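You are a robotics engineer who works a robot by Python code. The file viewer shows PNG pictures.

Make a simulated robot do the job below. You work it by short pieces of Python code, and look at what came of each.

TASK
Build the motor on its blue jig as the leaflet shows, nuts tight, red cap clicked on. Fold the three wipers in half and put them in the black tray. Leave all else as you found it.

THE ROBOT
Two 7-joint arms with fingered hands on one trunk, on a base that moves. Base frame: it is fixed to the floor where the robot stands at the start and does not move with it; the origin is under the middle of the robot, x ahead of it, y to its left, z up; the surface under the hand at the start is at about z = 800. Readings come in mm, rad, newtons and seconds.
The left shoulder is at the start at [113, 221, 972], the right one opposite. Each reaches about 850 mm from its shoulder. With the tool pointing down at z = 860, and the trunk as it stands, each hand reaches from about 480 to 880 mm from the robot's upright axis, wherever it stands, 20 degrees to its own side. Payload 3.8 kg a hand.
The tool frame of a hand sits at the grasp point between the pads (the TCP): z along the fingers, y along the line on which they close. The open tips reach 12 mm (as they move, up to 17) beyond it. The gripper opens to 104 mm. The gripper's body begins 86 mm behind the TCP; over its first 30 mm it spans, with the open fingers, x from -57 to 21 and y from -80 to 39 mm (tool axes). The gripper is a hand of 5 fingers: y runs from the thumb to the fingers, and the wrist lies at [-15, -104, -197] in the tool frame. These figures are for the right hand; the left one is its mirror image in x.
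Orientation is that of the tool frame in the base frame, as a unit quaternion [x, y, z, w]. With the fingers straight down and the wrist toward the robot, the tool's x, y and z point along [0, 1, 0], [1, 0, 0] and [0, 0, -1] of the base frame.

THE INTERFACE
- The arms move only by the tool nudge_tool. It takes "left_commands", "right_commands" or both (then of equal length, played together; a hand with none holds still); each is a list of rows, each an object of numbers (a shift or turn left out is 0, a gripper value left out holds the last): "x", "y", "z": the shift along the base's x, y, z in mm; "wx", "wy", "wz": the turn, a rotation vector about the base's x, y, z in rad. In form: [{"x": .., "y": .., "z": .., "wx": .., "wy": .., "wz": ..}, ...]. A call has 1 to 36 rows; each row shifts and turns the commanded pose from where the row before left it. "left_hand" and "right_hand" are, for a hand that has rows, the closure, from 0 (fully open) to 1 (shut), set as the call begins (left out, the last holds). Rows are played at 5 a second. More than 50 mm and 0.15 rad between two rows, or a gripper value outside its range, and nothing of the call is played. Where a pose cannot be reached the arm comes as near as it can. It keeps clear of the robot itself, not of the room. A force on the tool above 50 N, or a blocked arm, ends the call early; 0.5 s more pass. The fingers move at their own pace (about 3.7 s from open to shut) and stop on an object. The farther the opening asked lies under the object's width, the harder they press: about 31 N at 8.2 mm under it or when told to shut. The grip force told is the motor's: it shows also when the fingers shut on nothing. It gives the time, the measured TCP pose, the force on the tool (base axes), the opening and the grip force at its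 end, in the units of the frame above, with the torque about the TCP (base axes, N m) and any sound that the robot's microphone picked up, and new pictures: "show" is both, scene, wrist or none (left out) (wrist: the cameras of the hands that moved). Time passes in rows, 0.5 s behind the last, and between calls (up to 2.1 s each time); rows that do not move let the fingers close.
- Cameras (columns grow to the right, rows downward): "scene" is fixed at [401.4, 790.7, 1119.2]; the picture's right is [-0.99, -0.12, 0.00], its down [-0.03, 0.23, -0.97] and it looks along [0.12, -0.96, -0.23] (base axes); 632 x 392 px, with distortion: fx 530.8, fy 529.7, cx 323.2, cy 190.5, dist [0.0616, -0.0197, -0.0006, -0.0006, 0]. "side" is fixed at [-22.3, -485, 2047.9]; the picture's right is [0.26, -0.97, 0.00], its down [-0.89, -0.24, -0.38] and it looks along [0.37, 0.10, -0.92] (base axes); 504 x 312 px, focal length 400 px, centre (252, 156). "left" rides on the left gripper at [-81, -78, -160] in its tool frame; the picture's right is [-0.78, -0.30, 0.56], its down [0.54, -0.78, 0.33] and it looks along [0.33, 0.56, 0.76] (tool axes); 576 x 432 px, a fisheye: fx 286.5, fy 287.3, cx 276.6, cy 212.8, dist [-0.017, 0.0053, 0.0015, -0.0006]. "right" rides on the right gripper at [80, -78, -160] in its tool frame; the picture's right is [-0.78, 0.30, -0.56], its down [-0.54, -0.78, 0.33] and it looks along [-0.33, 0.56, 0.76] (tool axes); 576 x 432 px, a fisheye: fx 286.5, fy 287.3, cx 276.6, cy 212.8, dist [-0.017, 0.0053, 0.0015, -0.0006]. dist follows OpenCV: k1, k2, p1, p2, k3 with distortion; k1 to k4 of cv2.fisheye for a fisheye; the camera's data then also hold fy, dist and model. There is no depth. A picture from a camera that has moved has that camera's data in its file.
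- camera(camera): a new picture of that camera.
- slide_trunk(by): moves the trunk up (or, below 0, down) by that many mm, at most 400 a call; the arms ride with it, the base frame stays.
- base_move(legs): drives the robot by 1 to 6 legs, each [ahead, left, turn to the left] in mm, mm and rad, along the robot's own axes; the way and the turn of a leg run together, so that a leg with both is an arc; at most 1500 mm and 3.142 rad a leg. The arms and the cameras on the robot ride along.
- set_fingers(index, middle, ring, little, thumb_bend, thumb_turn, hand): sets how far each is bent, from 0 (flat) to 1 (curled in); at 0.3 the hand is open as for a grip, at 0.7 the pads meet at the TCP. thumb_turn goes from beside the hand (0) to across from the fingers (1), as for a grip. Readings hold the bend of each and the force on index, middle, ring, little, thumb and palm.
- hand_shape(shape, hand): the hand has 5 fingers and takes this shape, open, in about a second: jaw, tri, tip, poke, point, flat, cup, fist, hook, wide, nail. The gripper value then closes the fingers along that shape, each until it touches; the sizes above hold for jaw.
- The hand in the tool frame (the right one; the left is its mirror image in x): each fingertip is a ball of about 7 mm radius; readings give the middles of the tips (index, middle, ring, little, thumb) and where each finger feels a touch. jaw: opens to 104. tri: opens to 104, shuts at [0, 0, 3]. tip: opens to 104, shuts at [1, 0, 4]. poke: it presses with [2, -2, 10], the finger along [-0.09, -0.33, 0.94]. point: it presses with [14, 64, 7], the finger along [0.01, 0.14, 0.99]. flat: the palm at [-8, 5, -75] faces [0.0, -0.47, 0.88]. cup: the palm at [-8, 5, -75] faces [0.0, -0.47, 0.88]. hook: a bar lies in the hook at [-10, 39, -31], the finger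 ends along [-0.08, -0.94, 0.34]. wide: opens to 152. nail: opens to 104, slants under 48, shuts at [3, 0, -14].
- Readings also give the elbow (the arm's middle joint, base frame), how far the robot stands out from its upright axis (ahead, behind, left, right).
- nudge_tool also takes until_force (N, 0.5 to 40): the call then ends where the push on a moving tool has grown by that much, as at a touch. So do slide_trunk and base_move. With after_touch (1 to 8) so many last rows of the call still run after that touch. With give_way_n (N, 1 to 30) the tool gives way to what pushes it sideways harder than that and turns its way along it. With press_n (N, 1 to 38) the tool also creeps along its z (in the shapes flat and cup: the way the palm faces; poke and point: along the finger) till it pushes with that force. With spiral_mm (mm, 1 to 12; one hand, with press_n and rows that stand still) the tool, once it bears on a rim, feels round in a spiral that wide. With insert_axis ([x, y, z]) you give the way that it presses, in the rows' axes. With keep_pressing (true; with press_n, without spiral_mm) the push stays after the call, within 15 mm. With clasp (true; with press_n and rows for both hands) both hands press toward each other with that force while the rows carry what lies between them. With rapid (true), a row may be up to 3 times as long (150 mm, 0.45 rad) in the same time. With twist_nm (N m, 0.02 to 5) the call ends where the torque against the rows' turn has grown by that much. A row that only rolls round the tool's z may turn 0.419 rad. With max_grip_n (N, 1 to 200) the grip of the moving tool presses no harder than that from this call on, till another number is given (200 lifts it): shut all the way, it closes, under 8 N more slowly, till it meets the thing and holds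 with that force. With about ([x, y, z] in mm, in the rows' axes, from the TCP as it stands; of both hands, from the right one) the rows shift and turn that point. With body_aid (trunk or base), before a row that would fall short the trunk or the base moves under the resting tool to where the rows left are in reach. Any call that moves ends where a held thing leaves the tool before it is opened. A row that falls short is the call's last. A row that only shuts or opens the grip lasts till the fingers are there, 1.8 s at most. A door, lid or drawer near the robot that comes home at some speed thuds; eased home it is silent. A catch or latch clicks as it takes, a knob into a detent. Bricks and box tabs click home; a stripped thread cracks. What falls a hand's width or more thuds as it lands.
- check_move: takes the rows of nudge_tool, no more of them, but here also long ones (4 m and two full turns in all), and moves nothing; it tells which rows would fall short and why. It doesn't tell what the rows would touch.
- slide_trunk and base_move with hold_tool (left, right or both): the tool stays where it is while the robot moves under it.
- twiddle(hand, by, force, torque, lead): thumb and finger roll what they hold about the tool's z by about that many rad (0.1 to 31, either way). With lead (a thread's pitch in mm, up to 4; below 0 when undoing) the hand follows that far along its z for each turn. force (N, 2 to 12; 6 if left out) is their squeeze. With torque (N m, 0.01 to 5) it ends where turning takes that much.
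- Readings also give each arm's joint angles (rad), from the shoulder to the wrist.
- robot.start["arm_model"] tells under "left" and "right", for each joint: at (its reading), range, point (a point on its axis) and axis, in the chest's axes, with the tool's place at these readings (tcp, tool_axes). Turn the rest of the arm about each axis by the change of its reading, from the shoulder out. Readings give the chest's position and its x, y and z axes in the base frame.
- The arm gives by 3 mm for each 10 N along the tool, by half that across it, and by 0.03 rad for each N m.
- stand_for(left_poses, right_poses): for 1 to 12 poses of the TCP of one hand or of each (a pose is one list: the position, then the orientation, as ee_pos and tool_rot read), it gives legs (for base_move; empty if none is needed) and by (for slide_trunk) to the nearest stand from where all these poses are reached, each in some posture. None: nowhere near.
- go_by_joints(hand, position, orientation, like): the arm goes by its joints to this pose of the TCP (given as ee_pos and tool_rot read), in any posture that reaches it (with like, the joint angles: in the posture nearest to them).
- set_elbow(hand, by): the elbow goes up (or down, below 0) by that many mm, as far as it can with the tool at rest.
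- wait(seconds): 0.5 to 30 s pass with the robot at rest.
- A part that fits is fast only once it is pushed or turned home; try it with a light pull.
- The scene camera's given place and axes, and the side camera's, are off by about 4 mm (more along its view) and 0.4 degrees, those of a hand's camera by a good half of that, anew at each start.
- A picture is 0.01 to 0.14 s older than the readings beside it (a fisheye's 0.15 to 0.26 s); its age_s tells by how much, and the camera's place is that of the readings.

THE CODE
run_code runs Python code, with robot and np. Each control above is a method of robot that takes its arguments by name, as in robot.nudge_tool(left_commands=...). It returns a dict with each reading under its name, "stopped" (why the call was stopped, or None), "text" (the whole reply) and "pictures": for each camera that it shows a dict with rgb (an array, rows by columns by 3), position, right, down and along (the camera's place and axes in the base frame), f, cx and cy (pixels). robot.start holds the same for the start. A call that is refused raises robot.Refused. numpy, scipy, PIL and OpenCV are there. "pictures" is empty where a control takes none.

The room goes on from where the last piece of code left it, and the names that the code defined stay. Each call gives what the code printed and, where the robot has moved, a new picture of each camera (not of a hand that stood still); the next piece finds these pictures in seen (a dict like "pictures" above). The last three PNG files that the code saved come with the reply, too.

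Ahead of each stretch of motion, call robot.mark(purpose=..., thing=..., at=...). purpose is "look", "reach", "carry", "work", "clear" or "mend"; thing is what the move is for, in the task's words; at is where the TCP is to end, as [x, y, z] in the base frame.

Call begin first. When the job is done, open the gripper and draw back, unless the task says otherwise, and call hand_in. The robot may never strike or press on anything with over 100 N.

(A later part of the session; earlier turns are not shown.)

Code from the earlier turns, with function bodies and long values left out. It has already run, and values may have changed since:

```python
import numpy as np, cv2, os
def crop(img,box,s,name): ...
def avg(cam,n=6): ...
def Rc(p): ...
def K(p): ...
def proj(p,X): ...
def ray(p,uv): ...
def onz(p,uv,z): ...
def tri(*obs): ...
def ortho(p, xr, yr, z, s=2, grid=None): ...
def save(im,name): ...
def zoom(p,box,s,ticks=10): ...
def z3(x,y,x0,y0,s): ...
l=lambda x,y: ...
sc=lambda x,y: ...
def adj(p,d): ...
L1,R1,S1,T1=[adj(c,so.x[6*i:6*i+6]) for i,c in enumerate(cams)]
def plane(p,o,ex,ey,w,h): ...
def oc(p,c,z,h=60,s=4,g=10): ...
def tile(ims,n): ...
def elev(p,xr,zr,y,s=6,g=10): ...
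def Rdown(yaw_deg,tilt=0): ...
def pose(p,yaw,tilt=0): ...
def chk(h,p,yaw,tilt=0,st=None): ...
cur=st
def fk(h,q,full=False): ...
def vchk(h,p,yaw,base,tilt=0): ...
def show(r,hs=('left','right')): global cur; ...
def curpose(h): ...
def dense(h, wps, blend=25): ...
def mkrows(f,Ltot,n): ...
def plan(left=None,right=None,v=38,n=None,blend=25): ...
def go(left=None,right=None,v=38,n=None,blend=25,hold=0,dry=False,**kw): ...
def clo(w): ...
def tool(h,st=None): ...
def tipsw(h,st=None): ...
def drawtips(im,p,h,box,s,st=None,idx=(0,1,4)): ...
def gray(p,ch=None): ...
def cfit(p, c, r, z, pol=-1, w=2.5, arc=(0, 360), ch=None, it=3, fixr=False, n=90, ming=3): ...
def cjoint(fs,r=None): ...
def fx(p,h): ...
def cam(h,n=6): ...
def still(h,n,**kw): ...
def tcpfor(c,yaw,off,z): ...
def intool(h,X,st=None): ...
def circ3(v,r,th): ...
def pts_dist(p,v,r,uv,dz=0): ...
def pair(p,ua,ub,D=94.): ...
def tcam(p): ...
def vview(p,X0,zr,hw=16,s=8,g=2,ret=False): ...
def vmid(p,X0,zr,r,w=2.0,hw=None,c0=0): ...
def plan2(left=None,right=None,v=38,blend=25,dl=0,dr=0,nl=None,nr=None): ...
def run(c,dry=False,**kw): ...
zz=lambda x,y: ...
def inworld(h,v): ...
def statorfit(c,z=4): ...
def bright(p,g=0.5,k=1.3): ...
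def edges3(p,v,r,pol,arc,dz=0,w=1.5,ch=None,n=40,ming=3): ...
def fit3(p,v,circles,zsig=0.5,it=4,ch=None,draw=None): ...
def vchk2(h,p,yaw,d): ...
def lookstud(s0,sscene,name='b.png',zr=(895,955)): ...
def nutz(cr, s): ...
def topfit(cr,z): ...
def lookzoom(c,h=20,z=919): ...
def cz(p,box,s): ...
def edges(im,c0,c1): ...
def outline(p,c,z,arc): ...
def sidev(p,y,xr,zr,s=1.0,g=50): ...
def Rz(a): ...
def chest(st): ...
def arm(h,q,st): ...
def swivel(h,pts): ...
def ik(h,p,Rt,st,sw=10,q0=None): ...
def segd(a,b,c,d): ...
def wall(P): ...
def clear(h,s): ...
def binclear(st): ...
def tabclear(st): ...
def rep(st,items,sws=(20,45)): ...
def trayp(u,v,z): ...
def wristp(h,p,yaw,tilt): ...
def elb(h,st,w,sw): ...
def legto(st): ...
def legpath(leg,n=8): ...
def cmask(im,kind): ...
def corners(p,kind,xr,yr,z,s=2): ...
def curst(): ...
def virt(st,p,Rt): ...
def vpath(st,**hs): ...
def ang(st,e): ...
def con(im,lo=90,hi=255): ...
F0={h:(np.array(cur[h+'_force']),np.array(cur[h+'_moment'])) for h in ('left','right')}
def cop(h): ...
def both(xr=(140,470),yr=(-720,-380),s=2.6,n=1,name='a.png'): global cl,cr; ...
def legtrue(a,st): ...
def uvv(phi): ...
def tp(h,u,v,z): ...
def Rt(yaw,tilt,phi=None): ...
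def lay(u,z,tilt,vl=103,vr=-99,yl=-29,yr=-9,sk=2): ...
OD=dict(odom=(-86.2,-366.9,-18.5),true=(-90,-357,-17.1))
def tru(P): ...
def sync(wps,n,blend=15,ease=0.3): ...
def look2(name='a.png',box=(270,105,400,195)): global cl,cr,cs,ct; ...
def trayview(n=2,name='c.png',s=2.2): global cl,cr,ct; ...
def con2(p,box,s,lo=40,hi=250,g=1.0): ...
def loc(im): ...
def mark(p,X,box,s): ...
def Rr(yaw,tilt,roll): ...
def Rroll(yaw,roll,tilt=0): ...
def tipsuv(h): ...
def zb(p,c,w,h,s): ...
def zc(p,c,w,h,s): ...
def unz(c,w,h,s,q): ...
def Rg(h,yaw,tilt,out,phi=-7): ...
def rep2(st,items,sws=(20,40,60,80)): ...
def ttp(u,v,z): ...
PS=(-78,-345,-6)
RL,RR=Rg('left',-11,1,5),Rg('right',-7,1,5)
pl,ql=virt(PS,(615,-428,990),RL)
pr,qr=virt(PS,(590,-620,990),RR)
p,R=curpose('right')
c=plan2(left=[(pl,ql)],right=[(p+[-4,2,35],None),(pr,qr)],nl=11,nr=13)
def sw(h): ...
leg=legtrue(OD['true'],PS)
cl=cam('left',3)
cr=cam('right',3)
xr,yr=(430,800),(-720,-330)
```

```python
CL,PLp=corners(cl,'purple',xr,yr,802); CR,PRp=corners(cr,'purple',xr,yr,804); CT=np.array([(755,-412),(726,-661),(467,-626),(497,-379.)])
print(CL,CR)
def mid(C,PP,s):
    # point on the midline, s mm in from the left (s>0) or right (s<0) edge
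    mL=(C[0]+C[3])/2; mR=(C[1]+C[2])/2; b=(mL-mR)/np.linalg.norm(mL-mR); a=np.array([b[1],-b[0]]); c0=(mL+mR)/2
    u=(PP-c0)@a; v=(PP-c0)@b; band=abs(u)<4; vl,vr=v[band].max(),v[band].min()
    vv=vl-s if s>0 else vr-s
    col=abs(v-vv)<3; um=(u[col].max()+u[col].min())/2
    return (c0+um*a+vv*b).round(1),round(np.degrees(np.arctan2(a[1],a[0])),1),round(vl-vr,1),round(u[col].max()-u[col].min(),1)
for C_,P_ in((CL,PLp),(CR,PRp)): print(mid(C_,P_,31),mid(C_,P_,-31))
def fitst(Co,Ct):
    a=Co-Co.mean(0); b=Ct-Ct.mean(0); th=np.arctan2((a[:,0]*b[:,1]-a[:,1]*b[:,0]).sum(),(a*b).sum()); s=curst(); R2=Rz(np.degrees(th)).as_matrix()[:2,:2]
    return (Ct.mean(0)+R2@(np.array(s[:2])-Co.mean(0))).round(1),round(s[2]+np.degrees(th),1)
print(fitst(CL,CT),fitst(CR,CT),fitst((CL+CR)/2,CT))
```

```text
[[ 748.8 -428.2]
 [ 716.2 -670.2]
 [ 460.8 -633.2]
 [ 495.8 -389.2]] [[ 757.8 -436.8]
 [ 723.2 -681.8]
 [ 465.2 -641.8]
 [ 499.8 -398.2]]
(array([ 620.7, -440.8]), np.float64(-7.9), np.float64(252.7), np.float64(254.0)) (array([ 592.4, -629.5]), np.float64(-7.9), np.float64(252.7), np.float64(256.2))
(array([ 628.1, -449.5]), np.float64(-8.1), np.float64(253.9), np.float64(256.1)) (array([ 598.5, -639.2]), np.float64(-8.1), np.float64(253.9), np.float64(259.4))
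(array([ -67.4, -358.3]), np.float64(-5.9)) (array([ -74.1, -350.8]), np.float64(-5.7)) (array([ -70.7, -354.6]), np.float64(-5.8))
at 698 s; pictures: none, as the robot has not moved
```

```python
OD={'odom':curst(),'true':(-71,-354.6,-5.8)}
RL,RR=Rg('left',-11.5,1,5,-8),Rg('right',-8,1,5,-8)
GL,GR=np.array([620.7,-440.8]),np.array([598.5,-639.2])
robot.mark(purpose='reach',thing='purple wiper',at=[620,-441,815])
c=sync([((np.r_[GL,870],RL),(np.r_[GR,872],RR))],6)
run(c)
print(sw('left'),cur['left_elbow'],cur['right_elbow'])
cl=cam('left',2); cr=cam('right',2)
save(np.hstack([ortho(cl,xr,yr,802,2.2,25),ortho(cr,xr,yr,804,2.2,25)]),'a.png')
CL2,PL2=corners(cl,'purple',xr,yr,802); CR2,PR2=corners(cr,'purple',xr,yr,804); print(CL2-CL,CR2-CR)
```

```text
t 699.7 stopped: None
left [ 619.6 -441.9  869.7] yaw -11.4 z [ 0.005 -0.089 -0.996] F [-0.6, -0.4, 0.0] M [0.06, -0.09, 0.06] w 62.6 g 0.1 [0.0, 0.0, 0.0, 0.0, 0.0, 0.1]
right [ 597.7 -640.7  871.5] yaw -7.8 z [ 0.03   0.084 -0.996] F [-0.6, 0.1, 0.3] M [-0.02, -0.06, -0.02] w 62.4 g 0.1 [0.1, 0.0, 0.0, 0.0, 0.1, 0.0]
  | left joints allow a turn about the tool's z of: [1.571, -1.222]
  | right joints allow a turn about the tool's z of: [0.873, -1.396]
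39.6 [319.0, -133.9, 1120.0] [186.2, -789.0, 1097.9]
[[ -4.  -21.6]
 [ -1.4   0.4]
 [  5.   22. ]
 [  0.4  -0.6]] [[ -1.6  -2. ]
 [  1.    4.6]
 [ -1.4  -1.4]
 [ -1.  -61.6]]
at 700 s; pictures: scene, right, left, side, a.png
```

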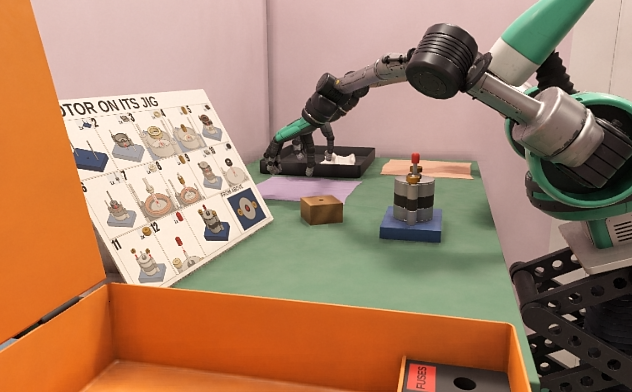

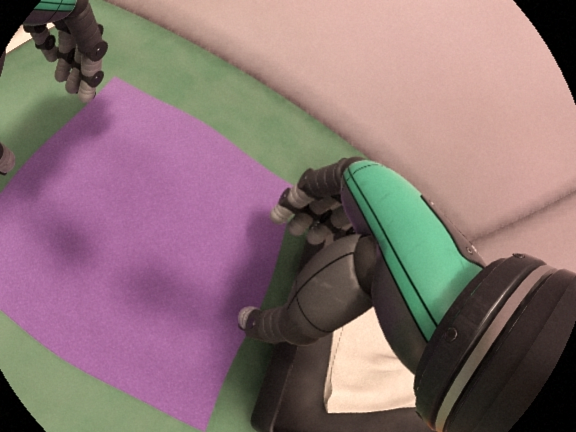

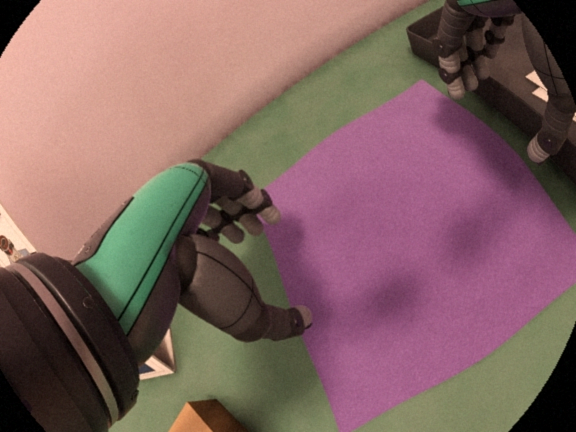

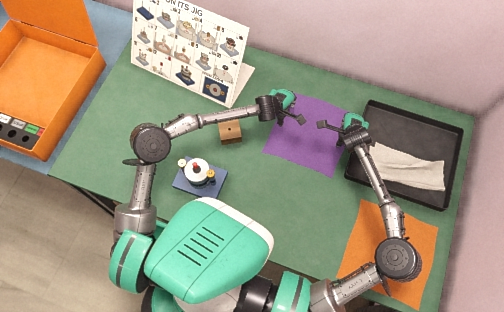

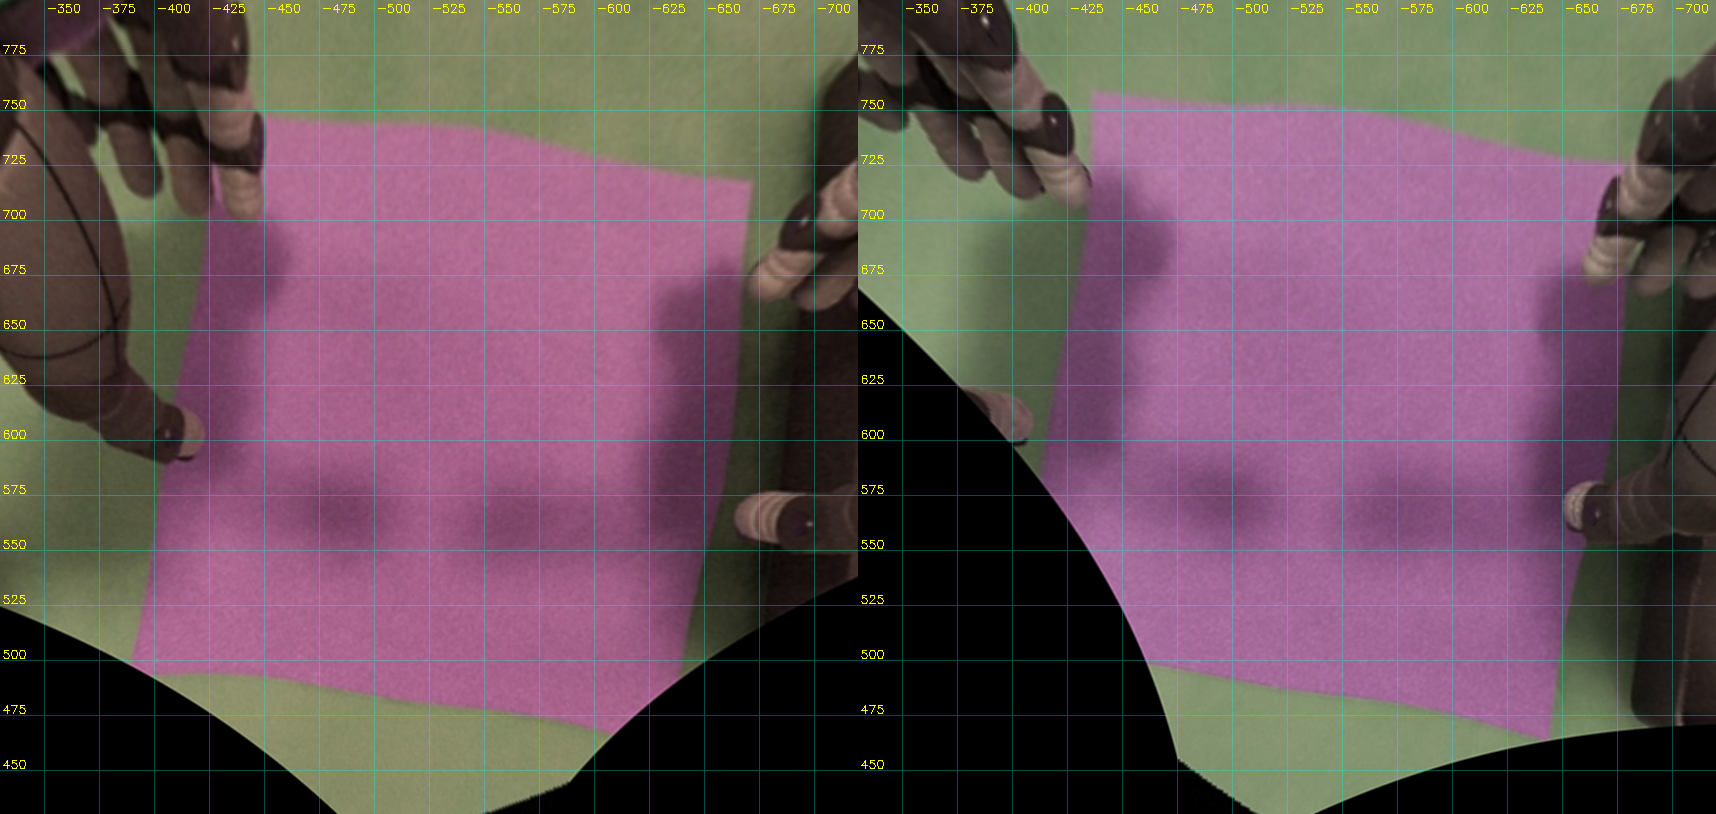

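```python
a8,b8=uvv(-8)
GL2=GL+3*b8+[-0.5,0]; GR2=GR+6*b8+[-1,0]
c=sync([((np.r_[GL2,818.5],RL),(np.r_[GR2,821],RR))],4)
run(c)
print(sw('left'),cur['left_elbow'])
for h in('left','right'): F0[h]=(np.array(cur[h+'_force']),np.array(cur[h+'_moment']))
robot.mark(purpose='work',thing='purple wiper',at=np.r_[GL2,814].round(0).tolist())
z5=[{'x':0}]*6
show(robot.nudge_tool(left_commands=z5,right_commands=z5,press_n=8))
for h in('left','right'): print(h,cop(h),tipsw(h).round(1).tolist())
```

```text
t 700.9 stopped: None
left [ 621.4 -438.   819.1] yaw -11.3 z [ 0.008 -0.089 -0.996] F [0.0, 0.1, -0.3] M [-0.02, -0.03, 0.0] w 62.6 g 0.1 [0.1, 0.1, 0.0, 0.1, 0.0, 0.0]
right [ 598.  -632.6  821.3] yaw -8.2 z [ 0.03   0.081 -0.996] F [-0.2, 0.5, 0.1] M [-0.06, -0.02, -0.05] w 62.4 g 0.1 [0.1, 0.0, 0.0, 0.1, 0.0, 0.0]
  | left joints allow a turn about the tool's z of: [1.571, -1.396]
  | right joints allow a turn about the tool's z of: [0.873, -1.396]
37.7 [331.1, -129.9, 1097.1]
t 702.6 stopped: None
left [ 620.2 -438.9  814.3] yaw -11.3 z [-0.    -0.088 -0.996] F [0.9, 0.2, 9.4] M [0.1, 0.37, -0.02] w 64.9 g 0.1 [0.1, 0.0, 0.0, 0.0, 0.0, 0.1]
right [ 598.4 -632.8  815.8] yaw -8.4 z [ 0.036  0.081 -0.996] F [0.1, -1.9, 9.8] M [-0.12, -0.03, -0.07] w 65.5 g 0.1 [0.0, 0.0, 0.1, 0.0, 0.0, 0.0]
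  | left_mean force: [0.45, 0.2, 5.94]
  | right_mean force: [-0.19, -0.95, 5.28]
  | left joints allow a turn about the tool's z of: [1.571, -1.396]
  | right joints allow a turn about the tool's z of: [0.873, -1.396]
left (array([  3.9, -42.9]), array([0.9, 0.1, 9.7])) [[657.5, -453.0, 811.8], [660.5, -435.9, 810.3], [665.0, -418.9, 812.5], [669.4, -403.3, 822.7], [581.6, -431.5, 811.2]]
right (array([-6. ,  1.9]), array([ 0.3, -2.4,  9.7])) [[638.4, -632.3, 813.5], [635.6, -649.3, 812.4], [633.1, -666.3, 813.6], [633.4, -682.9, 826.2], [558.7, -626.6, 811.4]]
at 703 s; pictures: scene, right, left, side
```

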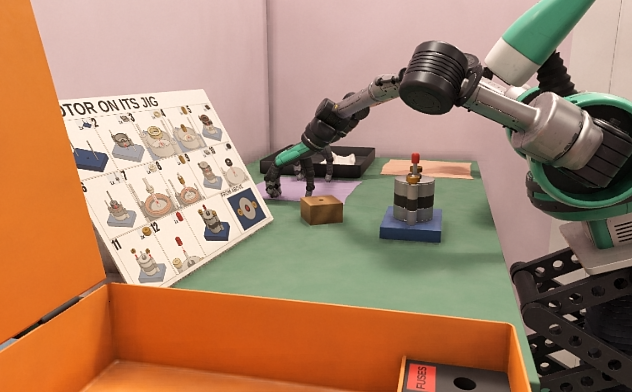

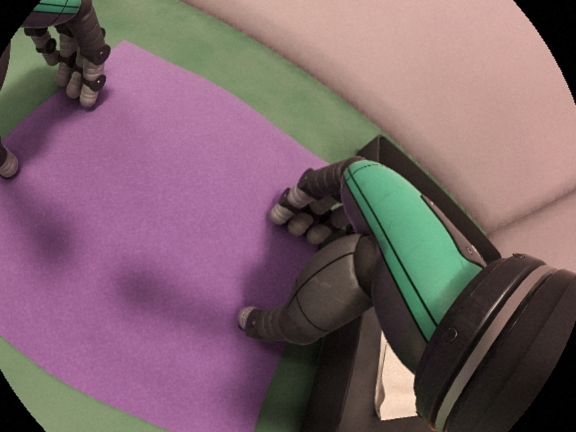

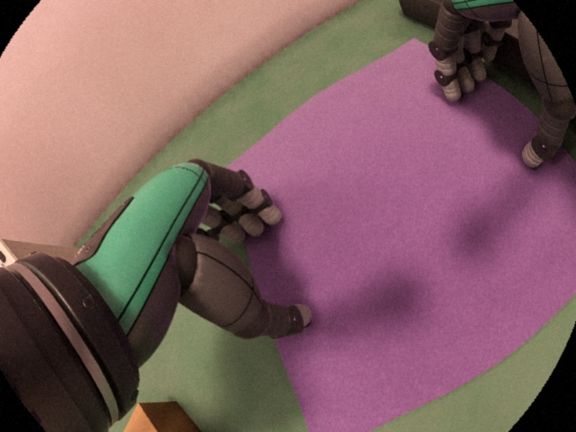

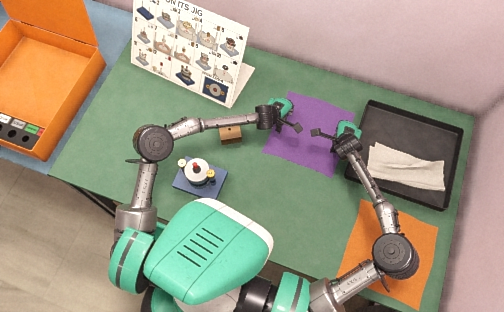

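```python
def tipto(h,deg,n=2):
    Rm=curpose(h)[1].as_matrix(); yv=Rm[:,1].copy(); yv[2]=0; yv/=np.linalg.norm(yv); w=np.radians(deg)*np.cross([0,0,1.],yv)/n
    return [dict(x=0,wx=w[0],wy=w[1],wz=w[2])]*n
show(robot.nudge_tool(left_commands=tipto('left',1.1,1)+[{'x':0}]*2,right_commands=[{'x':0}]*3,press_n=8))
for h in('left','right'): print(h,cop(h),tipsw(h)[[0,1,4]].round(1).tolist())
```

```text
t 703.7 stopped: None
left [ 621.1 -439.1  813.8] yaw -11.5 z [-0.006 -0.087 -0.996] F [-0.3, 0.5, 6.2] M [0.05, -0.23, 0.02] w 62.3 g 0.0 [0.1, 0.0, 0.0, 0.0, 0.0, 0.0]
right [ 598.6 -632.4  815.7] yaw -8.4 z [ 0.038  0.081 -0.996] F [0.5, -1.3, 6.2] M [-0.14, -0.19, -0.06] w 57.4 g 1.4 [0.2, 0.0, 0.0, 0.0, 0.0, 0.1]
  | left_mean force: [0.57, 0.26, 6.32]
  | right_mean force: [-0.11, -1.66, 7.04]
  | left joints allow a turn about the tool's z of: [1.571, -1.222]
  | right joints allow a turn about the tool's z of: [0.873, -1.396]
left (array([16.7, 28. ]), array([-0.3,  0.4,  6.5])) [[658.3, -453.3, 811.1], [660.0, -436.4, 809.4], [581.1, -431.1, 811.5]]
right (array([-8.9, 29.5]), array([ 0.7, -1.8,  6.1])) [[633.5, -631.2, 812.2], [635.6, -649.4, 812.3], [562.5, -626.7, 812.1]]
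at 704 s; pictures: scene, right, side
```

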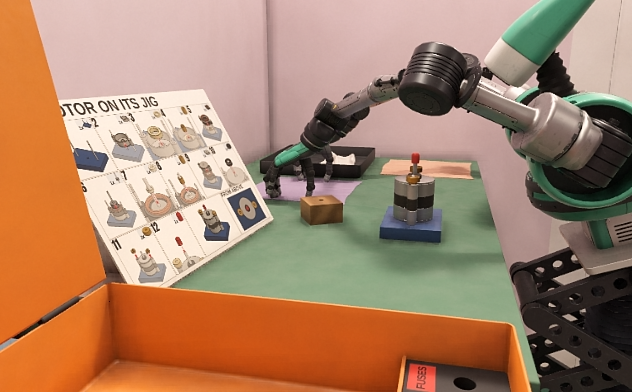

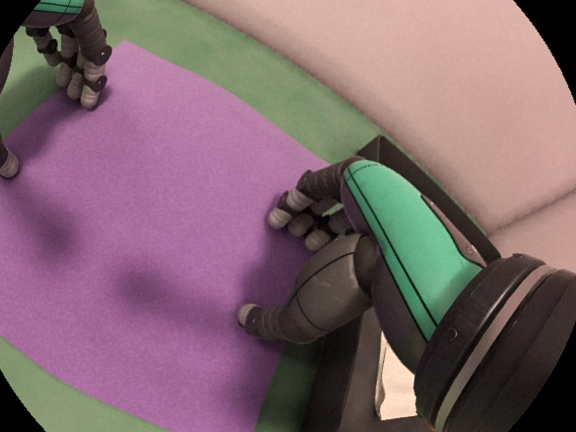

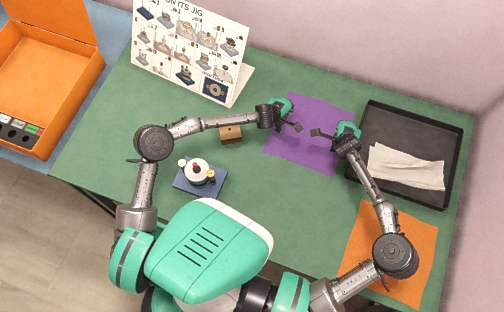

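```python
z5=[{'x':0}]*6
show(robot.nudge_tool(left_commands=z5,right_commands=z5,left_hand=clo(34),right_hand=clo(34),press_n=8,max_grip_n=7))
for h in('left','right'): print(h,cop(h),tipsw(h)[[0,1,4]].round(1).tolist())
cl=cam('left',2); cr=cam('right',2); ct=dict(T1,rgb=avg('side',3)['rgb'])
def ov(im,PP,s=2.2):
    m=np.zeros(im.shape[:2],np.uint8); rr=((xr[1]-PP[:,0])*s).astype(int); cc=((yr[1]-PP[:,1])*s).astype(int); m[rr.clip(0,m.shape[0]-1),cc.clip(0,m.shape[1]-1)]=1
    m=cv2.morphologyEx(m,cv2.MORPH_CLOSE,np.ones((5,5))); cs_,_=cv2.findContours(m,cv2.RETR_EXTERNAL,cv2.CHAIN_APPROX_NONE); return cv2.drawContours(im.copy(),cs_,-1,(255,255,255),1)
save(np.hstack([ov(ortho(cl,xr,yr,802,2.2,25),PLp),ov(ortho(cr,xr,yr,804,2.2,25),PRp)]),'a.png')
```

```text
t 706.0 stopped: None
left [ 622.1 -439.9  813.7] yaw -11.5 z [-0.002 -0.092 -0.996] F [2.1, -0.7, 7.3] M [-0.06, -0.16, 0.0] w 29.8 g 0.9 [0.0, 0.0, 0.1, 0.1, 0.1, 0.0]
right [ 601.2 -632.2  816.3] yaw -8.1 z [ 0.048  0.079 -0.996] F [5.2, -0.5, 9.6] M [-0.19, -0.37, 0.03] w 31.3 g 1.3 [0.0, 0.0, 0.0, 0.1, 0.0, 0.0]
  | left_mean force: [0.52, -0.36, 7.55]
  | right_mean force: [4.61, -0.37, 8.41]
  | left joints allow a turn about the tool's z of: [1.571, -1.222]
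  | right joints allow a turn about the tool's z of: [0.873, -1.396]
left (array([-1.7, 17.8]), array([ 2.1, -0.8,  7.6])) [[637.0, -449.8, 810.4], [649.8, -434.7, 808.9], [601.3, -437.5, 809.6]]
right (array([-8.4, 38.4]), array([ 5.4, -1. ,  9.5])) [[622.3, -628.7, 813.8], [628.8, -647.0, 813.1], [580.8, -628.8, 813.4]]
at 706 s; pictures: scene, right, left, side, a.png
```

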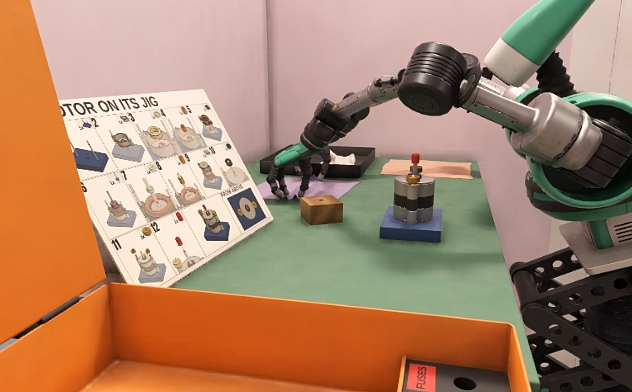

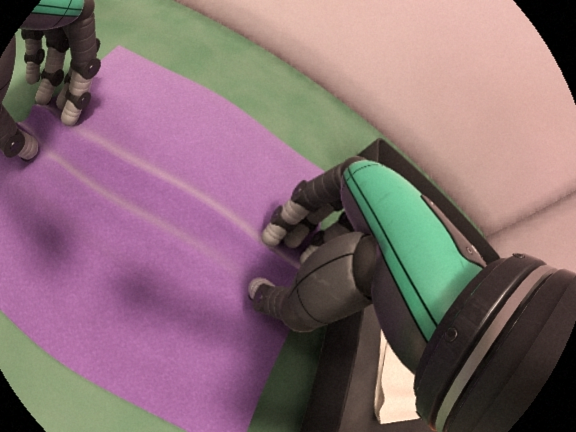

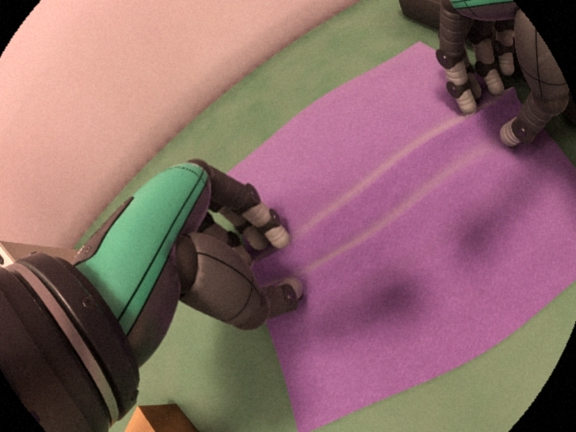

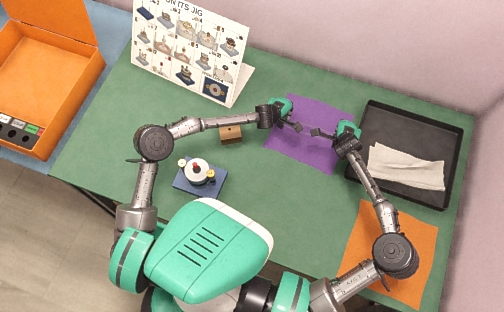

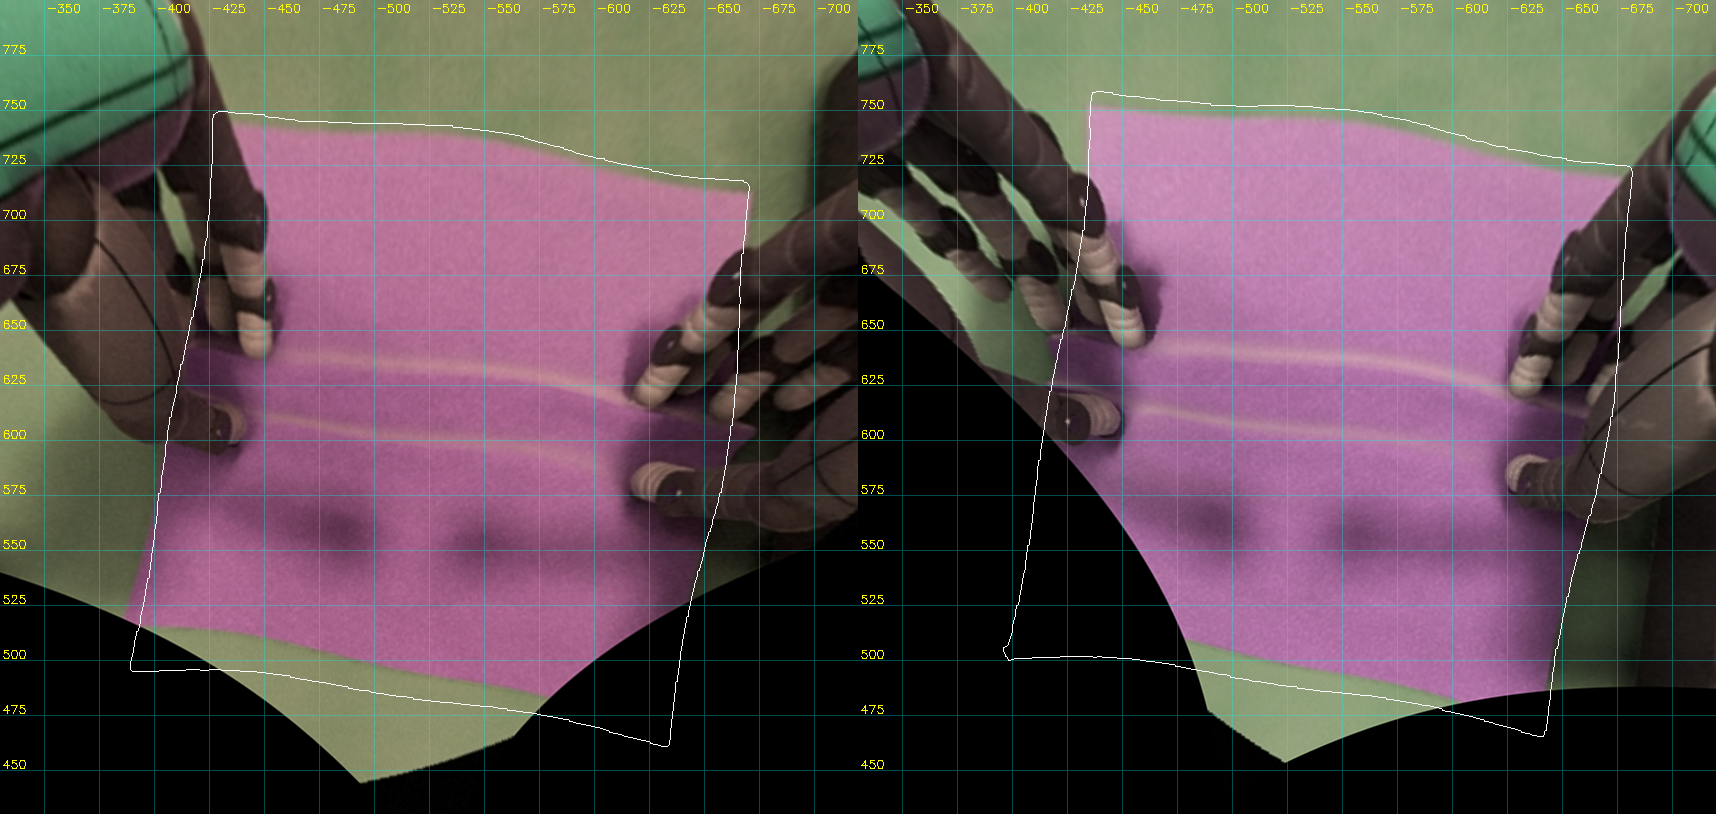

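```python
robot.mark(purpose='work',thing='purple wiper',at=np.r_[GR2,815].round(0).tolist())
still('right',4,right_hand=clo(64),press_n=4)
print(cop('right'),tipsw('right')[[0,1,4]].round(1).tolist())
show(robot.nudge_tool(right_commands=tipto('right',-1.0,1)+[{'x':0}]*2,press_n=8),['right'])
print(cop('right'),tipsw('right')[[0,1,4]].round(1).tolist())
cl=cam('left',2); cr=cam('right',2)
save(np.hstack([ov(ortho(cl,xr,yr,802,2.2,25),PLp),ov(ortho(cr,xr,yr,804,2.2,25),PRp)]),'a.png')
```

```text
t 708.1 stopped: None
right [ 599.  -632.2  816. ] yaw -8.3 z [ 0.034  0.083 -0.996] F [0.8, 0.4, 4.4] M [-0.13, -0.25, -0.03] w 54.0 g 2.1 [0.1, 0.0, 0.0, 0.0, 0.1, 0.0]
  | left_mean force: [2.58, -0.79, 6.72]
  | right_mean force: [-1.1, 0.18, 6.06]
  | right joints allow a turn about the tool's z of: [0.873, -1.396]
(array([-8.5, 55.3]), array([ 1. , -0.1,  4.3])) [[631.5, -630.5, 814.4], [632.9, -647.9, 812.0], [564.9, -627.3, 812.4]]
t 709.3 stopped: None
right [ 599.  -632.3  815.9] yaw -8.3 z [ 0.049  0.084 -0.995] F [0.3, -0.1, 8.1] M [-0.06, 0.1, -0.06] w 49.3 g 0.3 [0.0, 0.0, 0.0, 0.0, 0.0, 0.1]
  | left_mean force: [2.88, -1.01, 6.59]
  | right_mean force: [0.08, -0.19, 7.68]
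  | right joints allow a turn about the tool's z of: [0.873, -1.396]
(array([ -2.1, -14.8]), array([ 0.5, -0.6,  8. ])) [[628.9, -630.8, 813.4], [629.4, -647.8, 812.4], [565.0, -627.4, 811.8]]
at 709 s; pictures: scene, right, side, a.png
```

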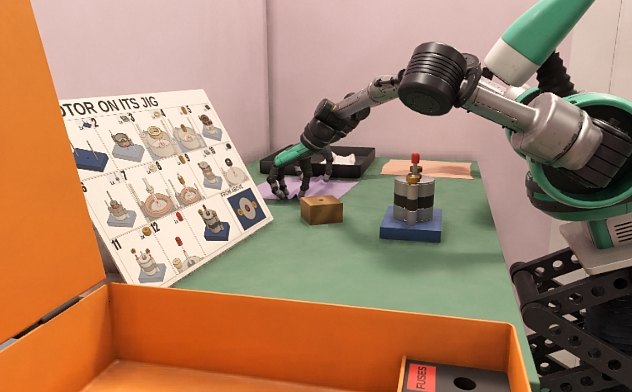

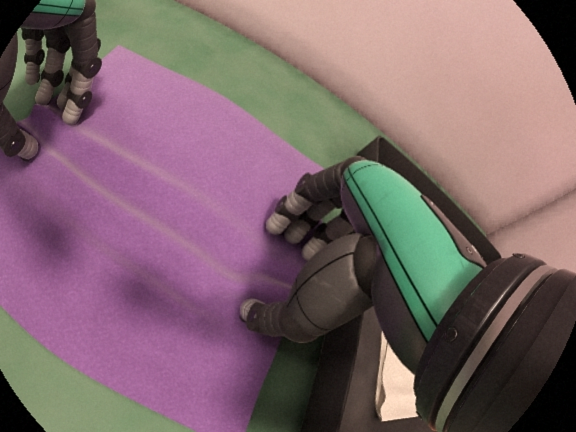

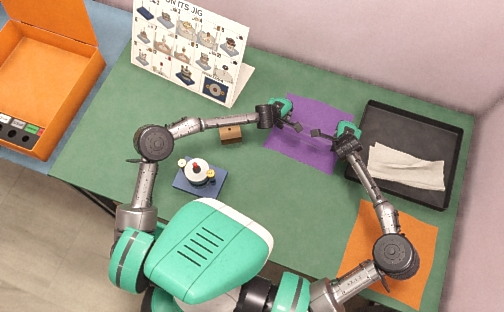

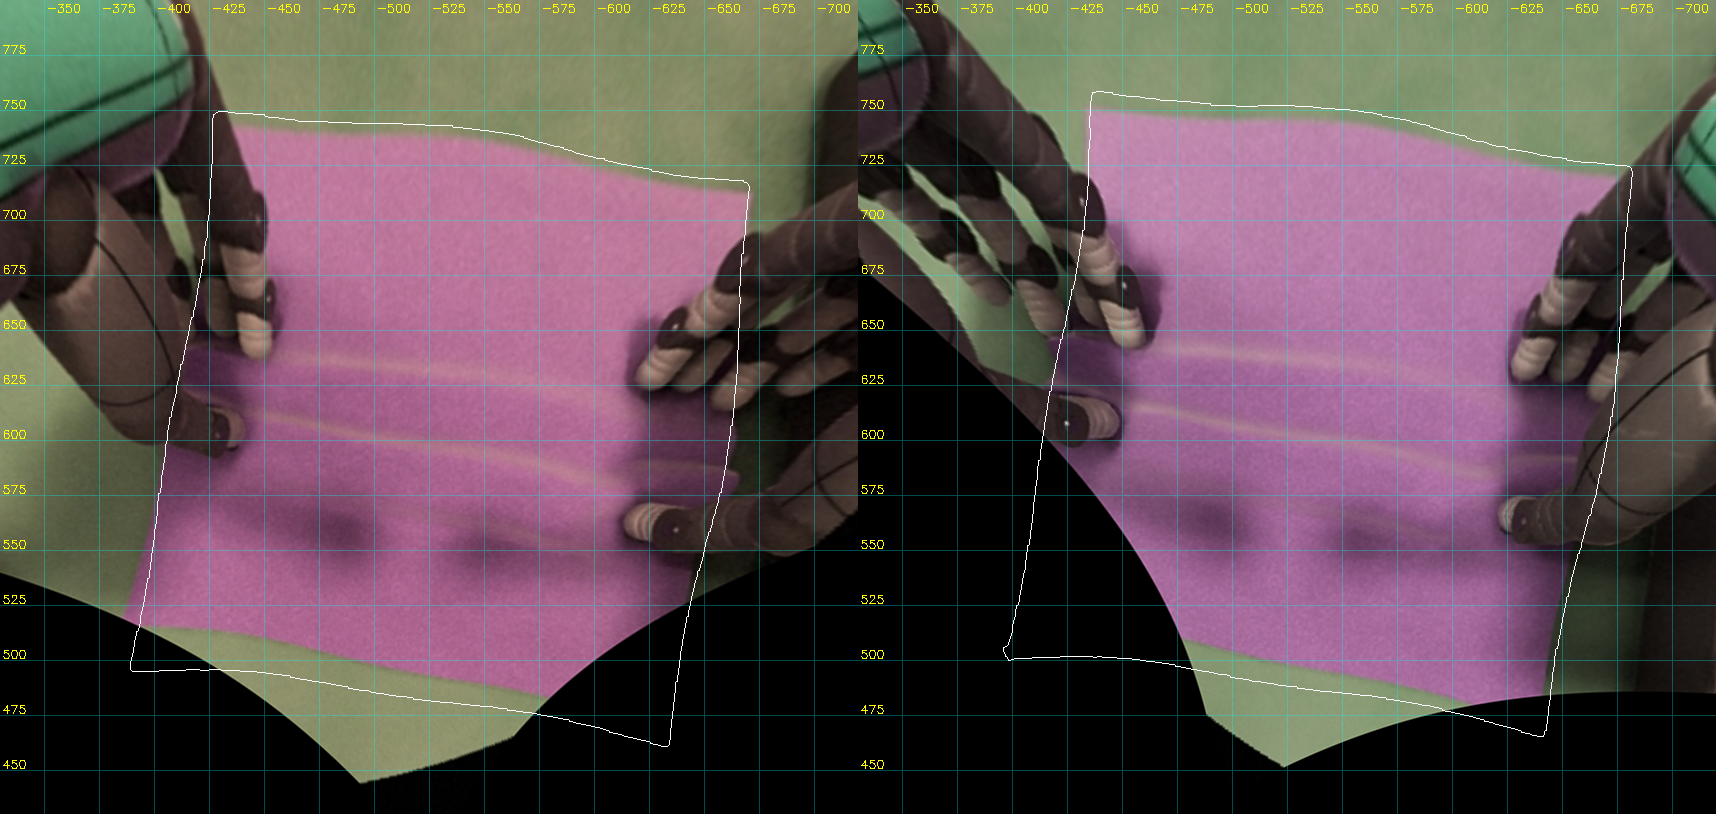

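```python
still('right',4,right_hand=clo(32),press_n=8)
print(cop('right'),tipsw('right')[[0,1,4]].round(1).tolist())
cl=cam('left',2); cr=cam('right',2)
save(np.hstack([ov(ortho(cl,xr,yr,802,2.2,25),PLp),ov(ortho(cr,xr,yr,804,2.2,25),PRp)]),'a.png')
```

```text
t 710.6 stopped: None
right [ 599.  -631.9  815.2] yaw -8.1 z [ 0.05   0.083 -0.995] F [1.9, 0.3, 4.0] M [-0.05, -0.17, 0.03] w 31.2 g 3.5 [0.1, 0.0, 0.0, 0.1, 0.1, 0.1]
  | left_mean force: [2.74, -0.97, 6.47]
  | right_mean force: [-2.64, 0.28, 7.72]
  | right joints allow a turn about the tool's z of: [0.873, -1.396]
(array([ 7.8, 37.7]), array([ 2.1, -0.2,  3.9])) [[617.1, -628.6, 813.2], [620.4, -646.2, 811.9], [580.6, -627.4, 812.8]]
at 711 s; pictures: scene, right, side, a.png
```

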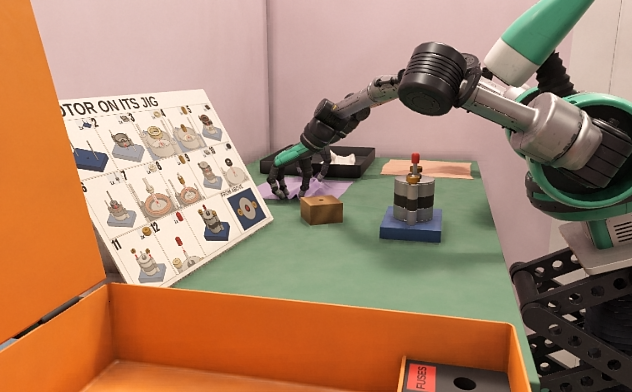

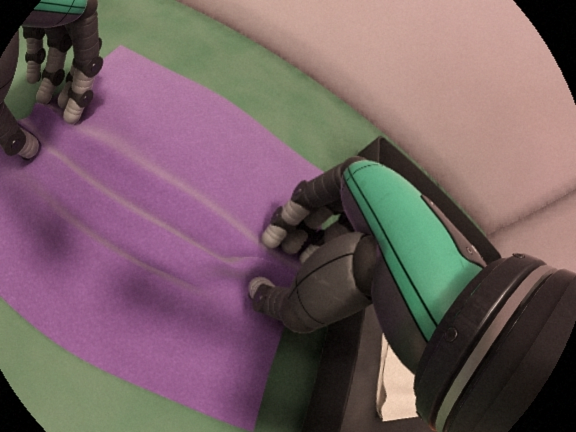

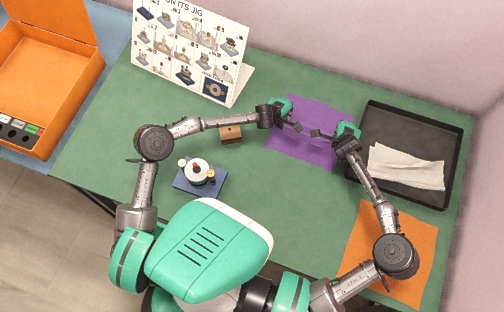

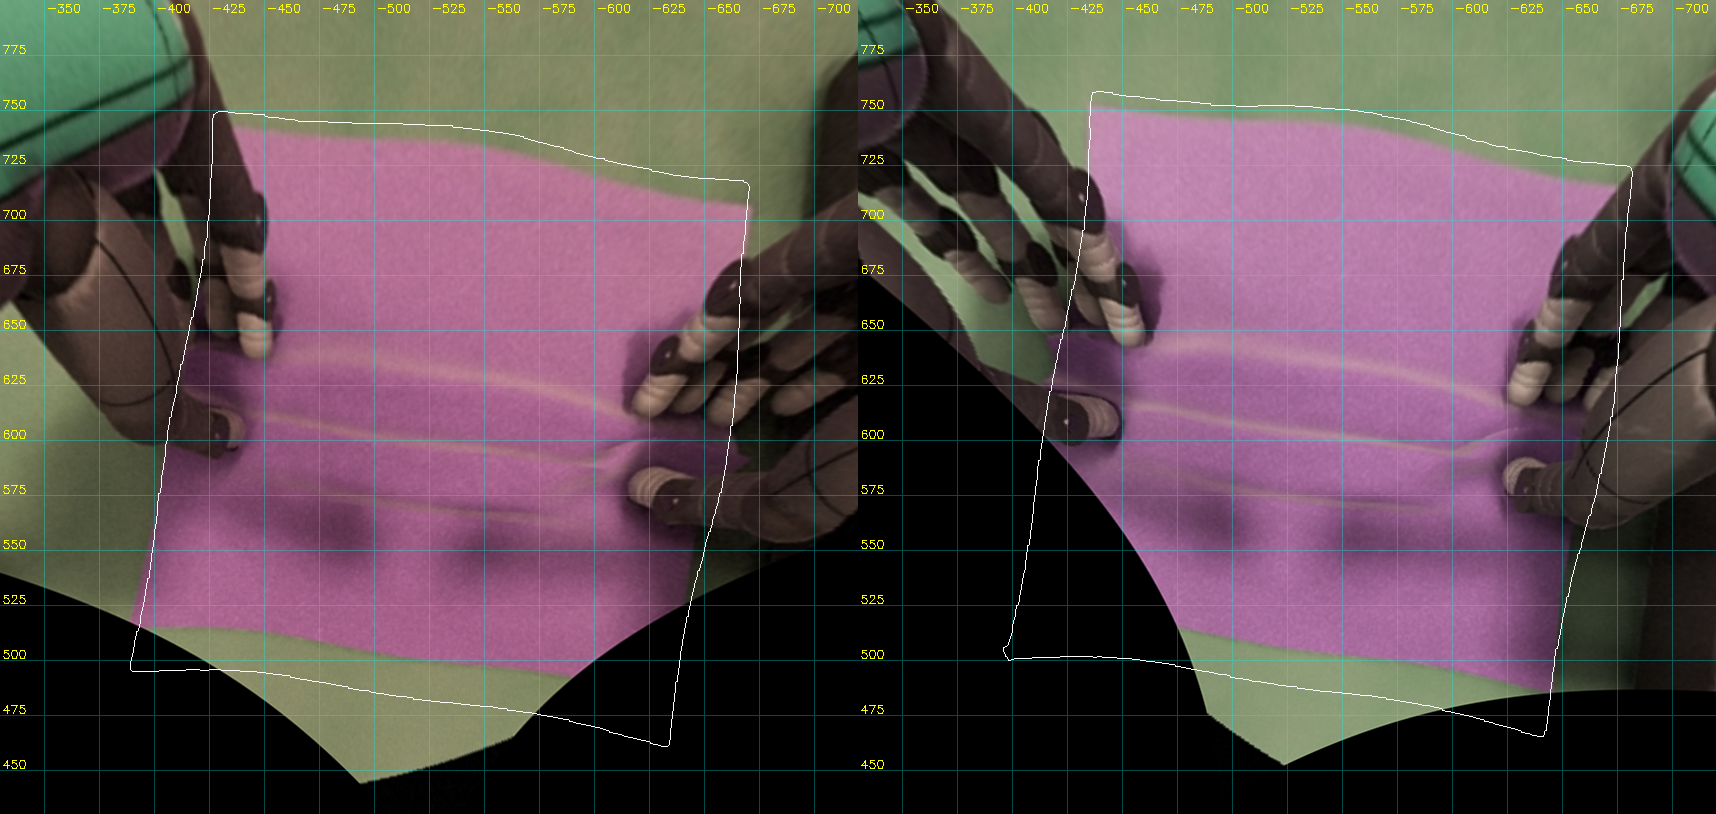

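```python
z5=[{'x':0}]*6
show(robot.nudge_tool(left_commands=z5,right_commands=z5,left_hand=1.0,right_hand=1.0,press_n=5,max_grip_n=6))
for h in('left','right'): print(h,cop(h),tipsw(h)[[0,1,4]].round(1).tolist())
cl=cam('left',2); cr=cam('right',2)
save(np.hstack([ov(ortho(cl,xr,yr,802,2.2,25),PLp),ov(ortho(cr,xr,yr,804,2.2,25),PRp)]),'a.png')
```

```text
t 712.5 stopped: None
left [ 621.8 -439.2  813.7] yaw -11.6 z [-0.004 -0.091 -0.996] F [2.5, -1.0, 4.2] M [0.03, -0.14, 0.0] w 19.8 g 5.7 [0.0, 0.0, 0.0, 0.0, 0.0, 0.0]
right [ 599.7 -632.2  815.5] yaw -8.1 z [ 0.053  0.083 -0.995] F [2.6, 0.1, 4.6] M [-0.09, -0.13, 0.0] w 14.2 g 6.2 [0.0, 0.0, 0.0, 0.0, 0.1, 0.1]
  | left_mean force: [2.87, -1.17, 5.82]
  | right_mean force: [3.08, -0.02, 5.35]
  | left joints allow a turn about the tool's z of: [1.571, -1.222]
  | right joints allow a turn about the tool's z of: [0.873, -1.396]
left (array([15.8, 21.7]), array([ 2.5, -1.1,  4.5])) [[629.2, -446.8, 812.0], [642.9, -432.1, 808.9], [610.9, -438.6, 812.9]]
right (array([-3.2, 25.1]), array([ 2.8, -0.4,  4.5])) [[609.2, -627.5, 812.8], [613.2, -645.1, 812.1], [590.1, -629.7, 814.4]]
at 713 s; pictures: scene, right, left, side, a.png
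```

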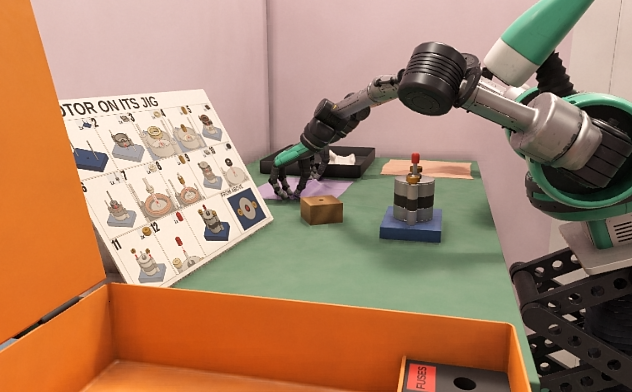

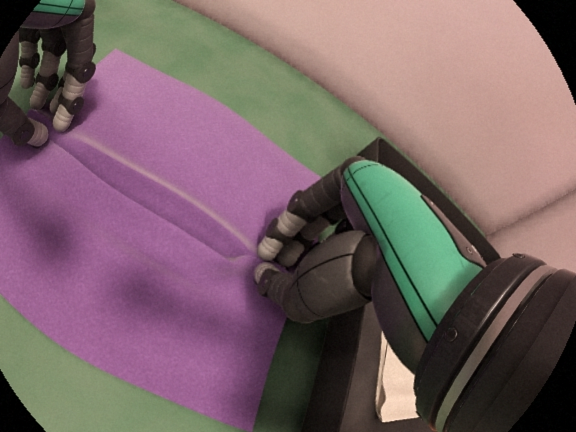

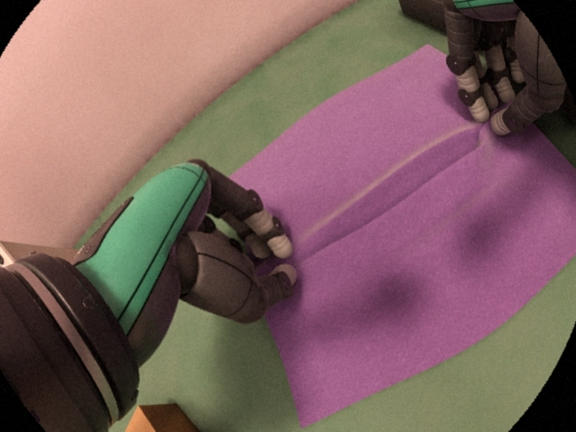

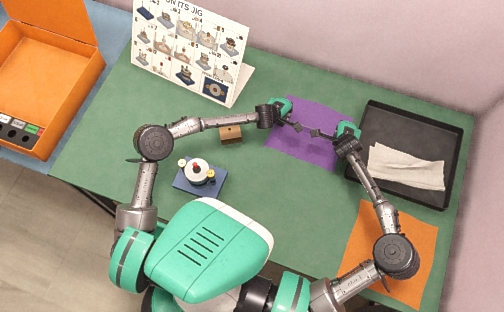

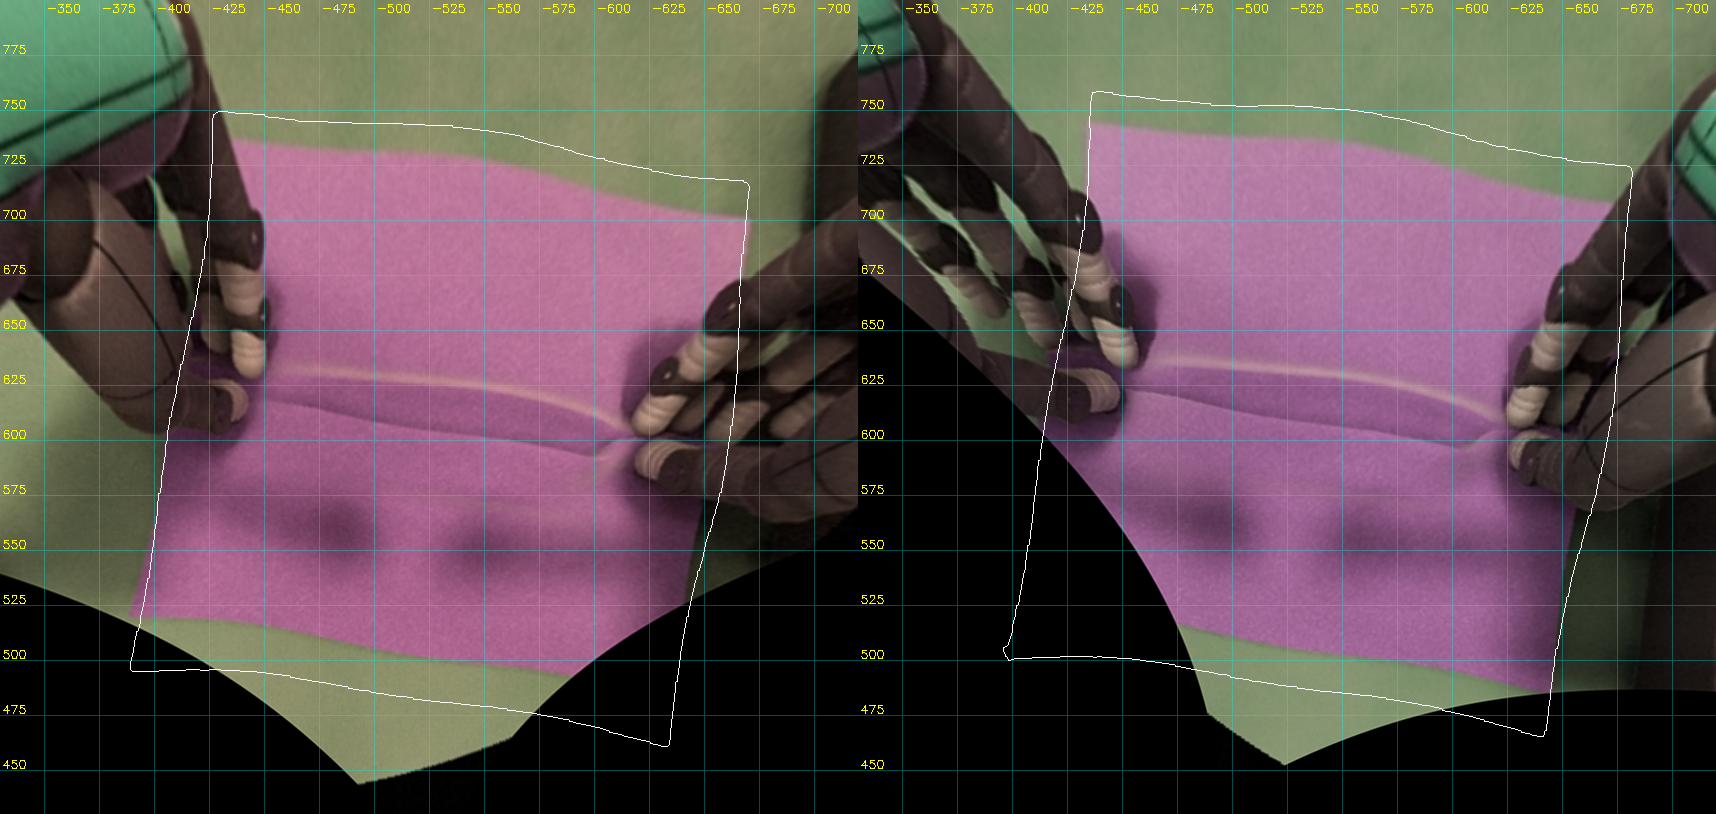

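```python
robot.mark(purpose='carry',thing='purple wiper',at=[621,-442,880])
dz=[1.2,0.8,0.5,0.5,0.5,2,5,9,13,16,12,6]; dv=[0,0,0,0,0,0.3,0.7,1,1,0.5,0,0]
cL=[dict(x=-v*b8[0],y=-v*b8[1],z=z) for z,v in zip(dz,dv)]; cR=[dict(x=v*b8[0],y=v*b8[1],z=z) for z,v in zip(dz,dv)]
run(dict(left_commands=cL,right_commands=cR))
for h in('left','right'): print(h,intool(h).round(1).tolist() if 0 else tipsw(h)[[0,1,4]].round(1).tolist())
print(cur['left_elbow'])
look2(box=(250,120,390,210))
```

```text
t 715.1 stopped: stopped in row 9 (left hand): the held thing left the tool; the commanded pose is now the measured one
left [ 620.9 -441.8  840.5] yaw -11.5 z [-0.01  -0.088 -0.996] F [-0.3, 0.2, 0.0] M [-0.03, -0.05, 0.0] w 7.4 g 0.0 [0.0, 0.0, 0.0, 0.0, 0.0, 0.0]
right [ 598.  -629.2  842.4] yaw -8.3 z [ 0.046  0.085 -0.995] F [-0.8, 0.6, 0.1] M [-0.07, -0.1, -0.07] w 8.2 g 6.3 [0.0, 0.0, 0.0, 0.1, 0.1, 0.0]
  | left joints allow a turn about the tool's z of: [1.571, -1.222]
  | right joints allow a turn about the tool's z of: [0.873, -1.396]
  | stopped in row 9 (left hand): the held thing left the tool; the commanded pose is now the measured one
left [[625.7, -449.5, 836.9], [634.1, -433.3, 836.8], [610.1, -439.3, 838.0]]
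right [[606.1, -624.3, 839.9], [604.8, -640.9, 837.8], [589.8, -627.0, 840.4]]
[330.1, -130.0, 1097.9]
at 715 s; pictures: scene, right, left, side, a.png, b.png
```

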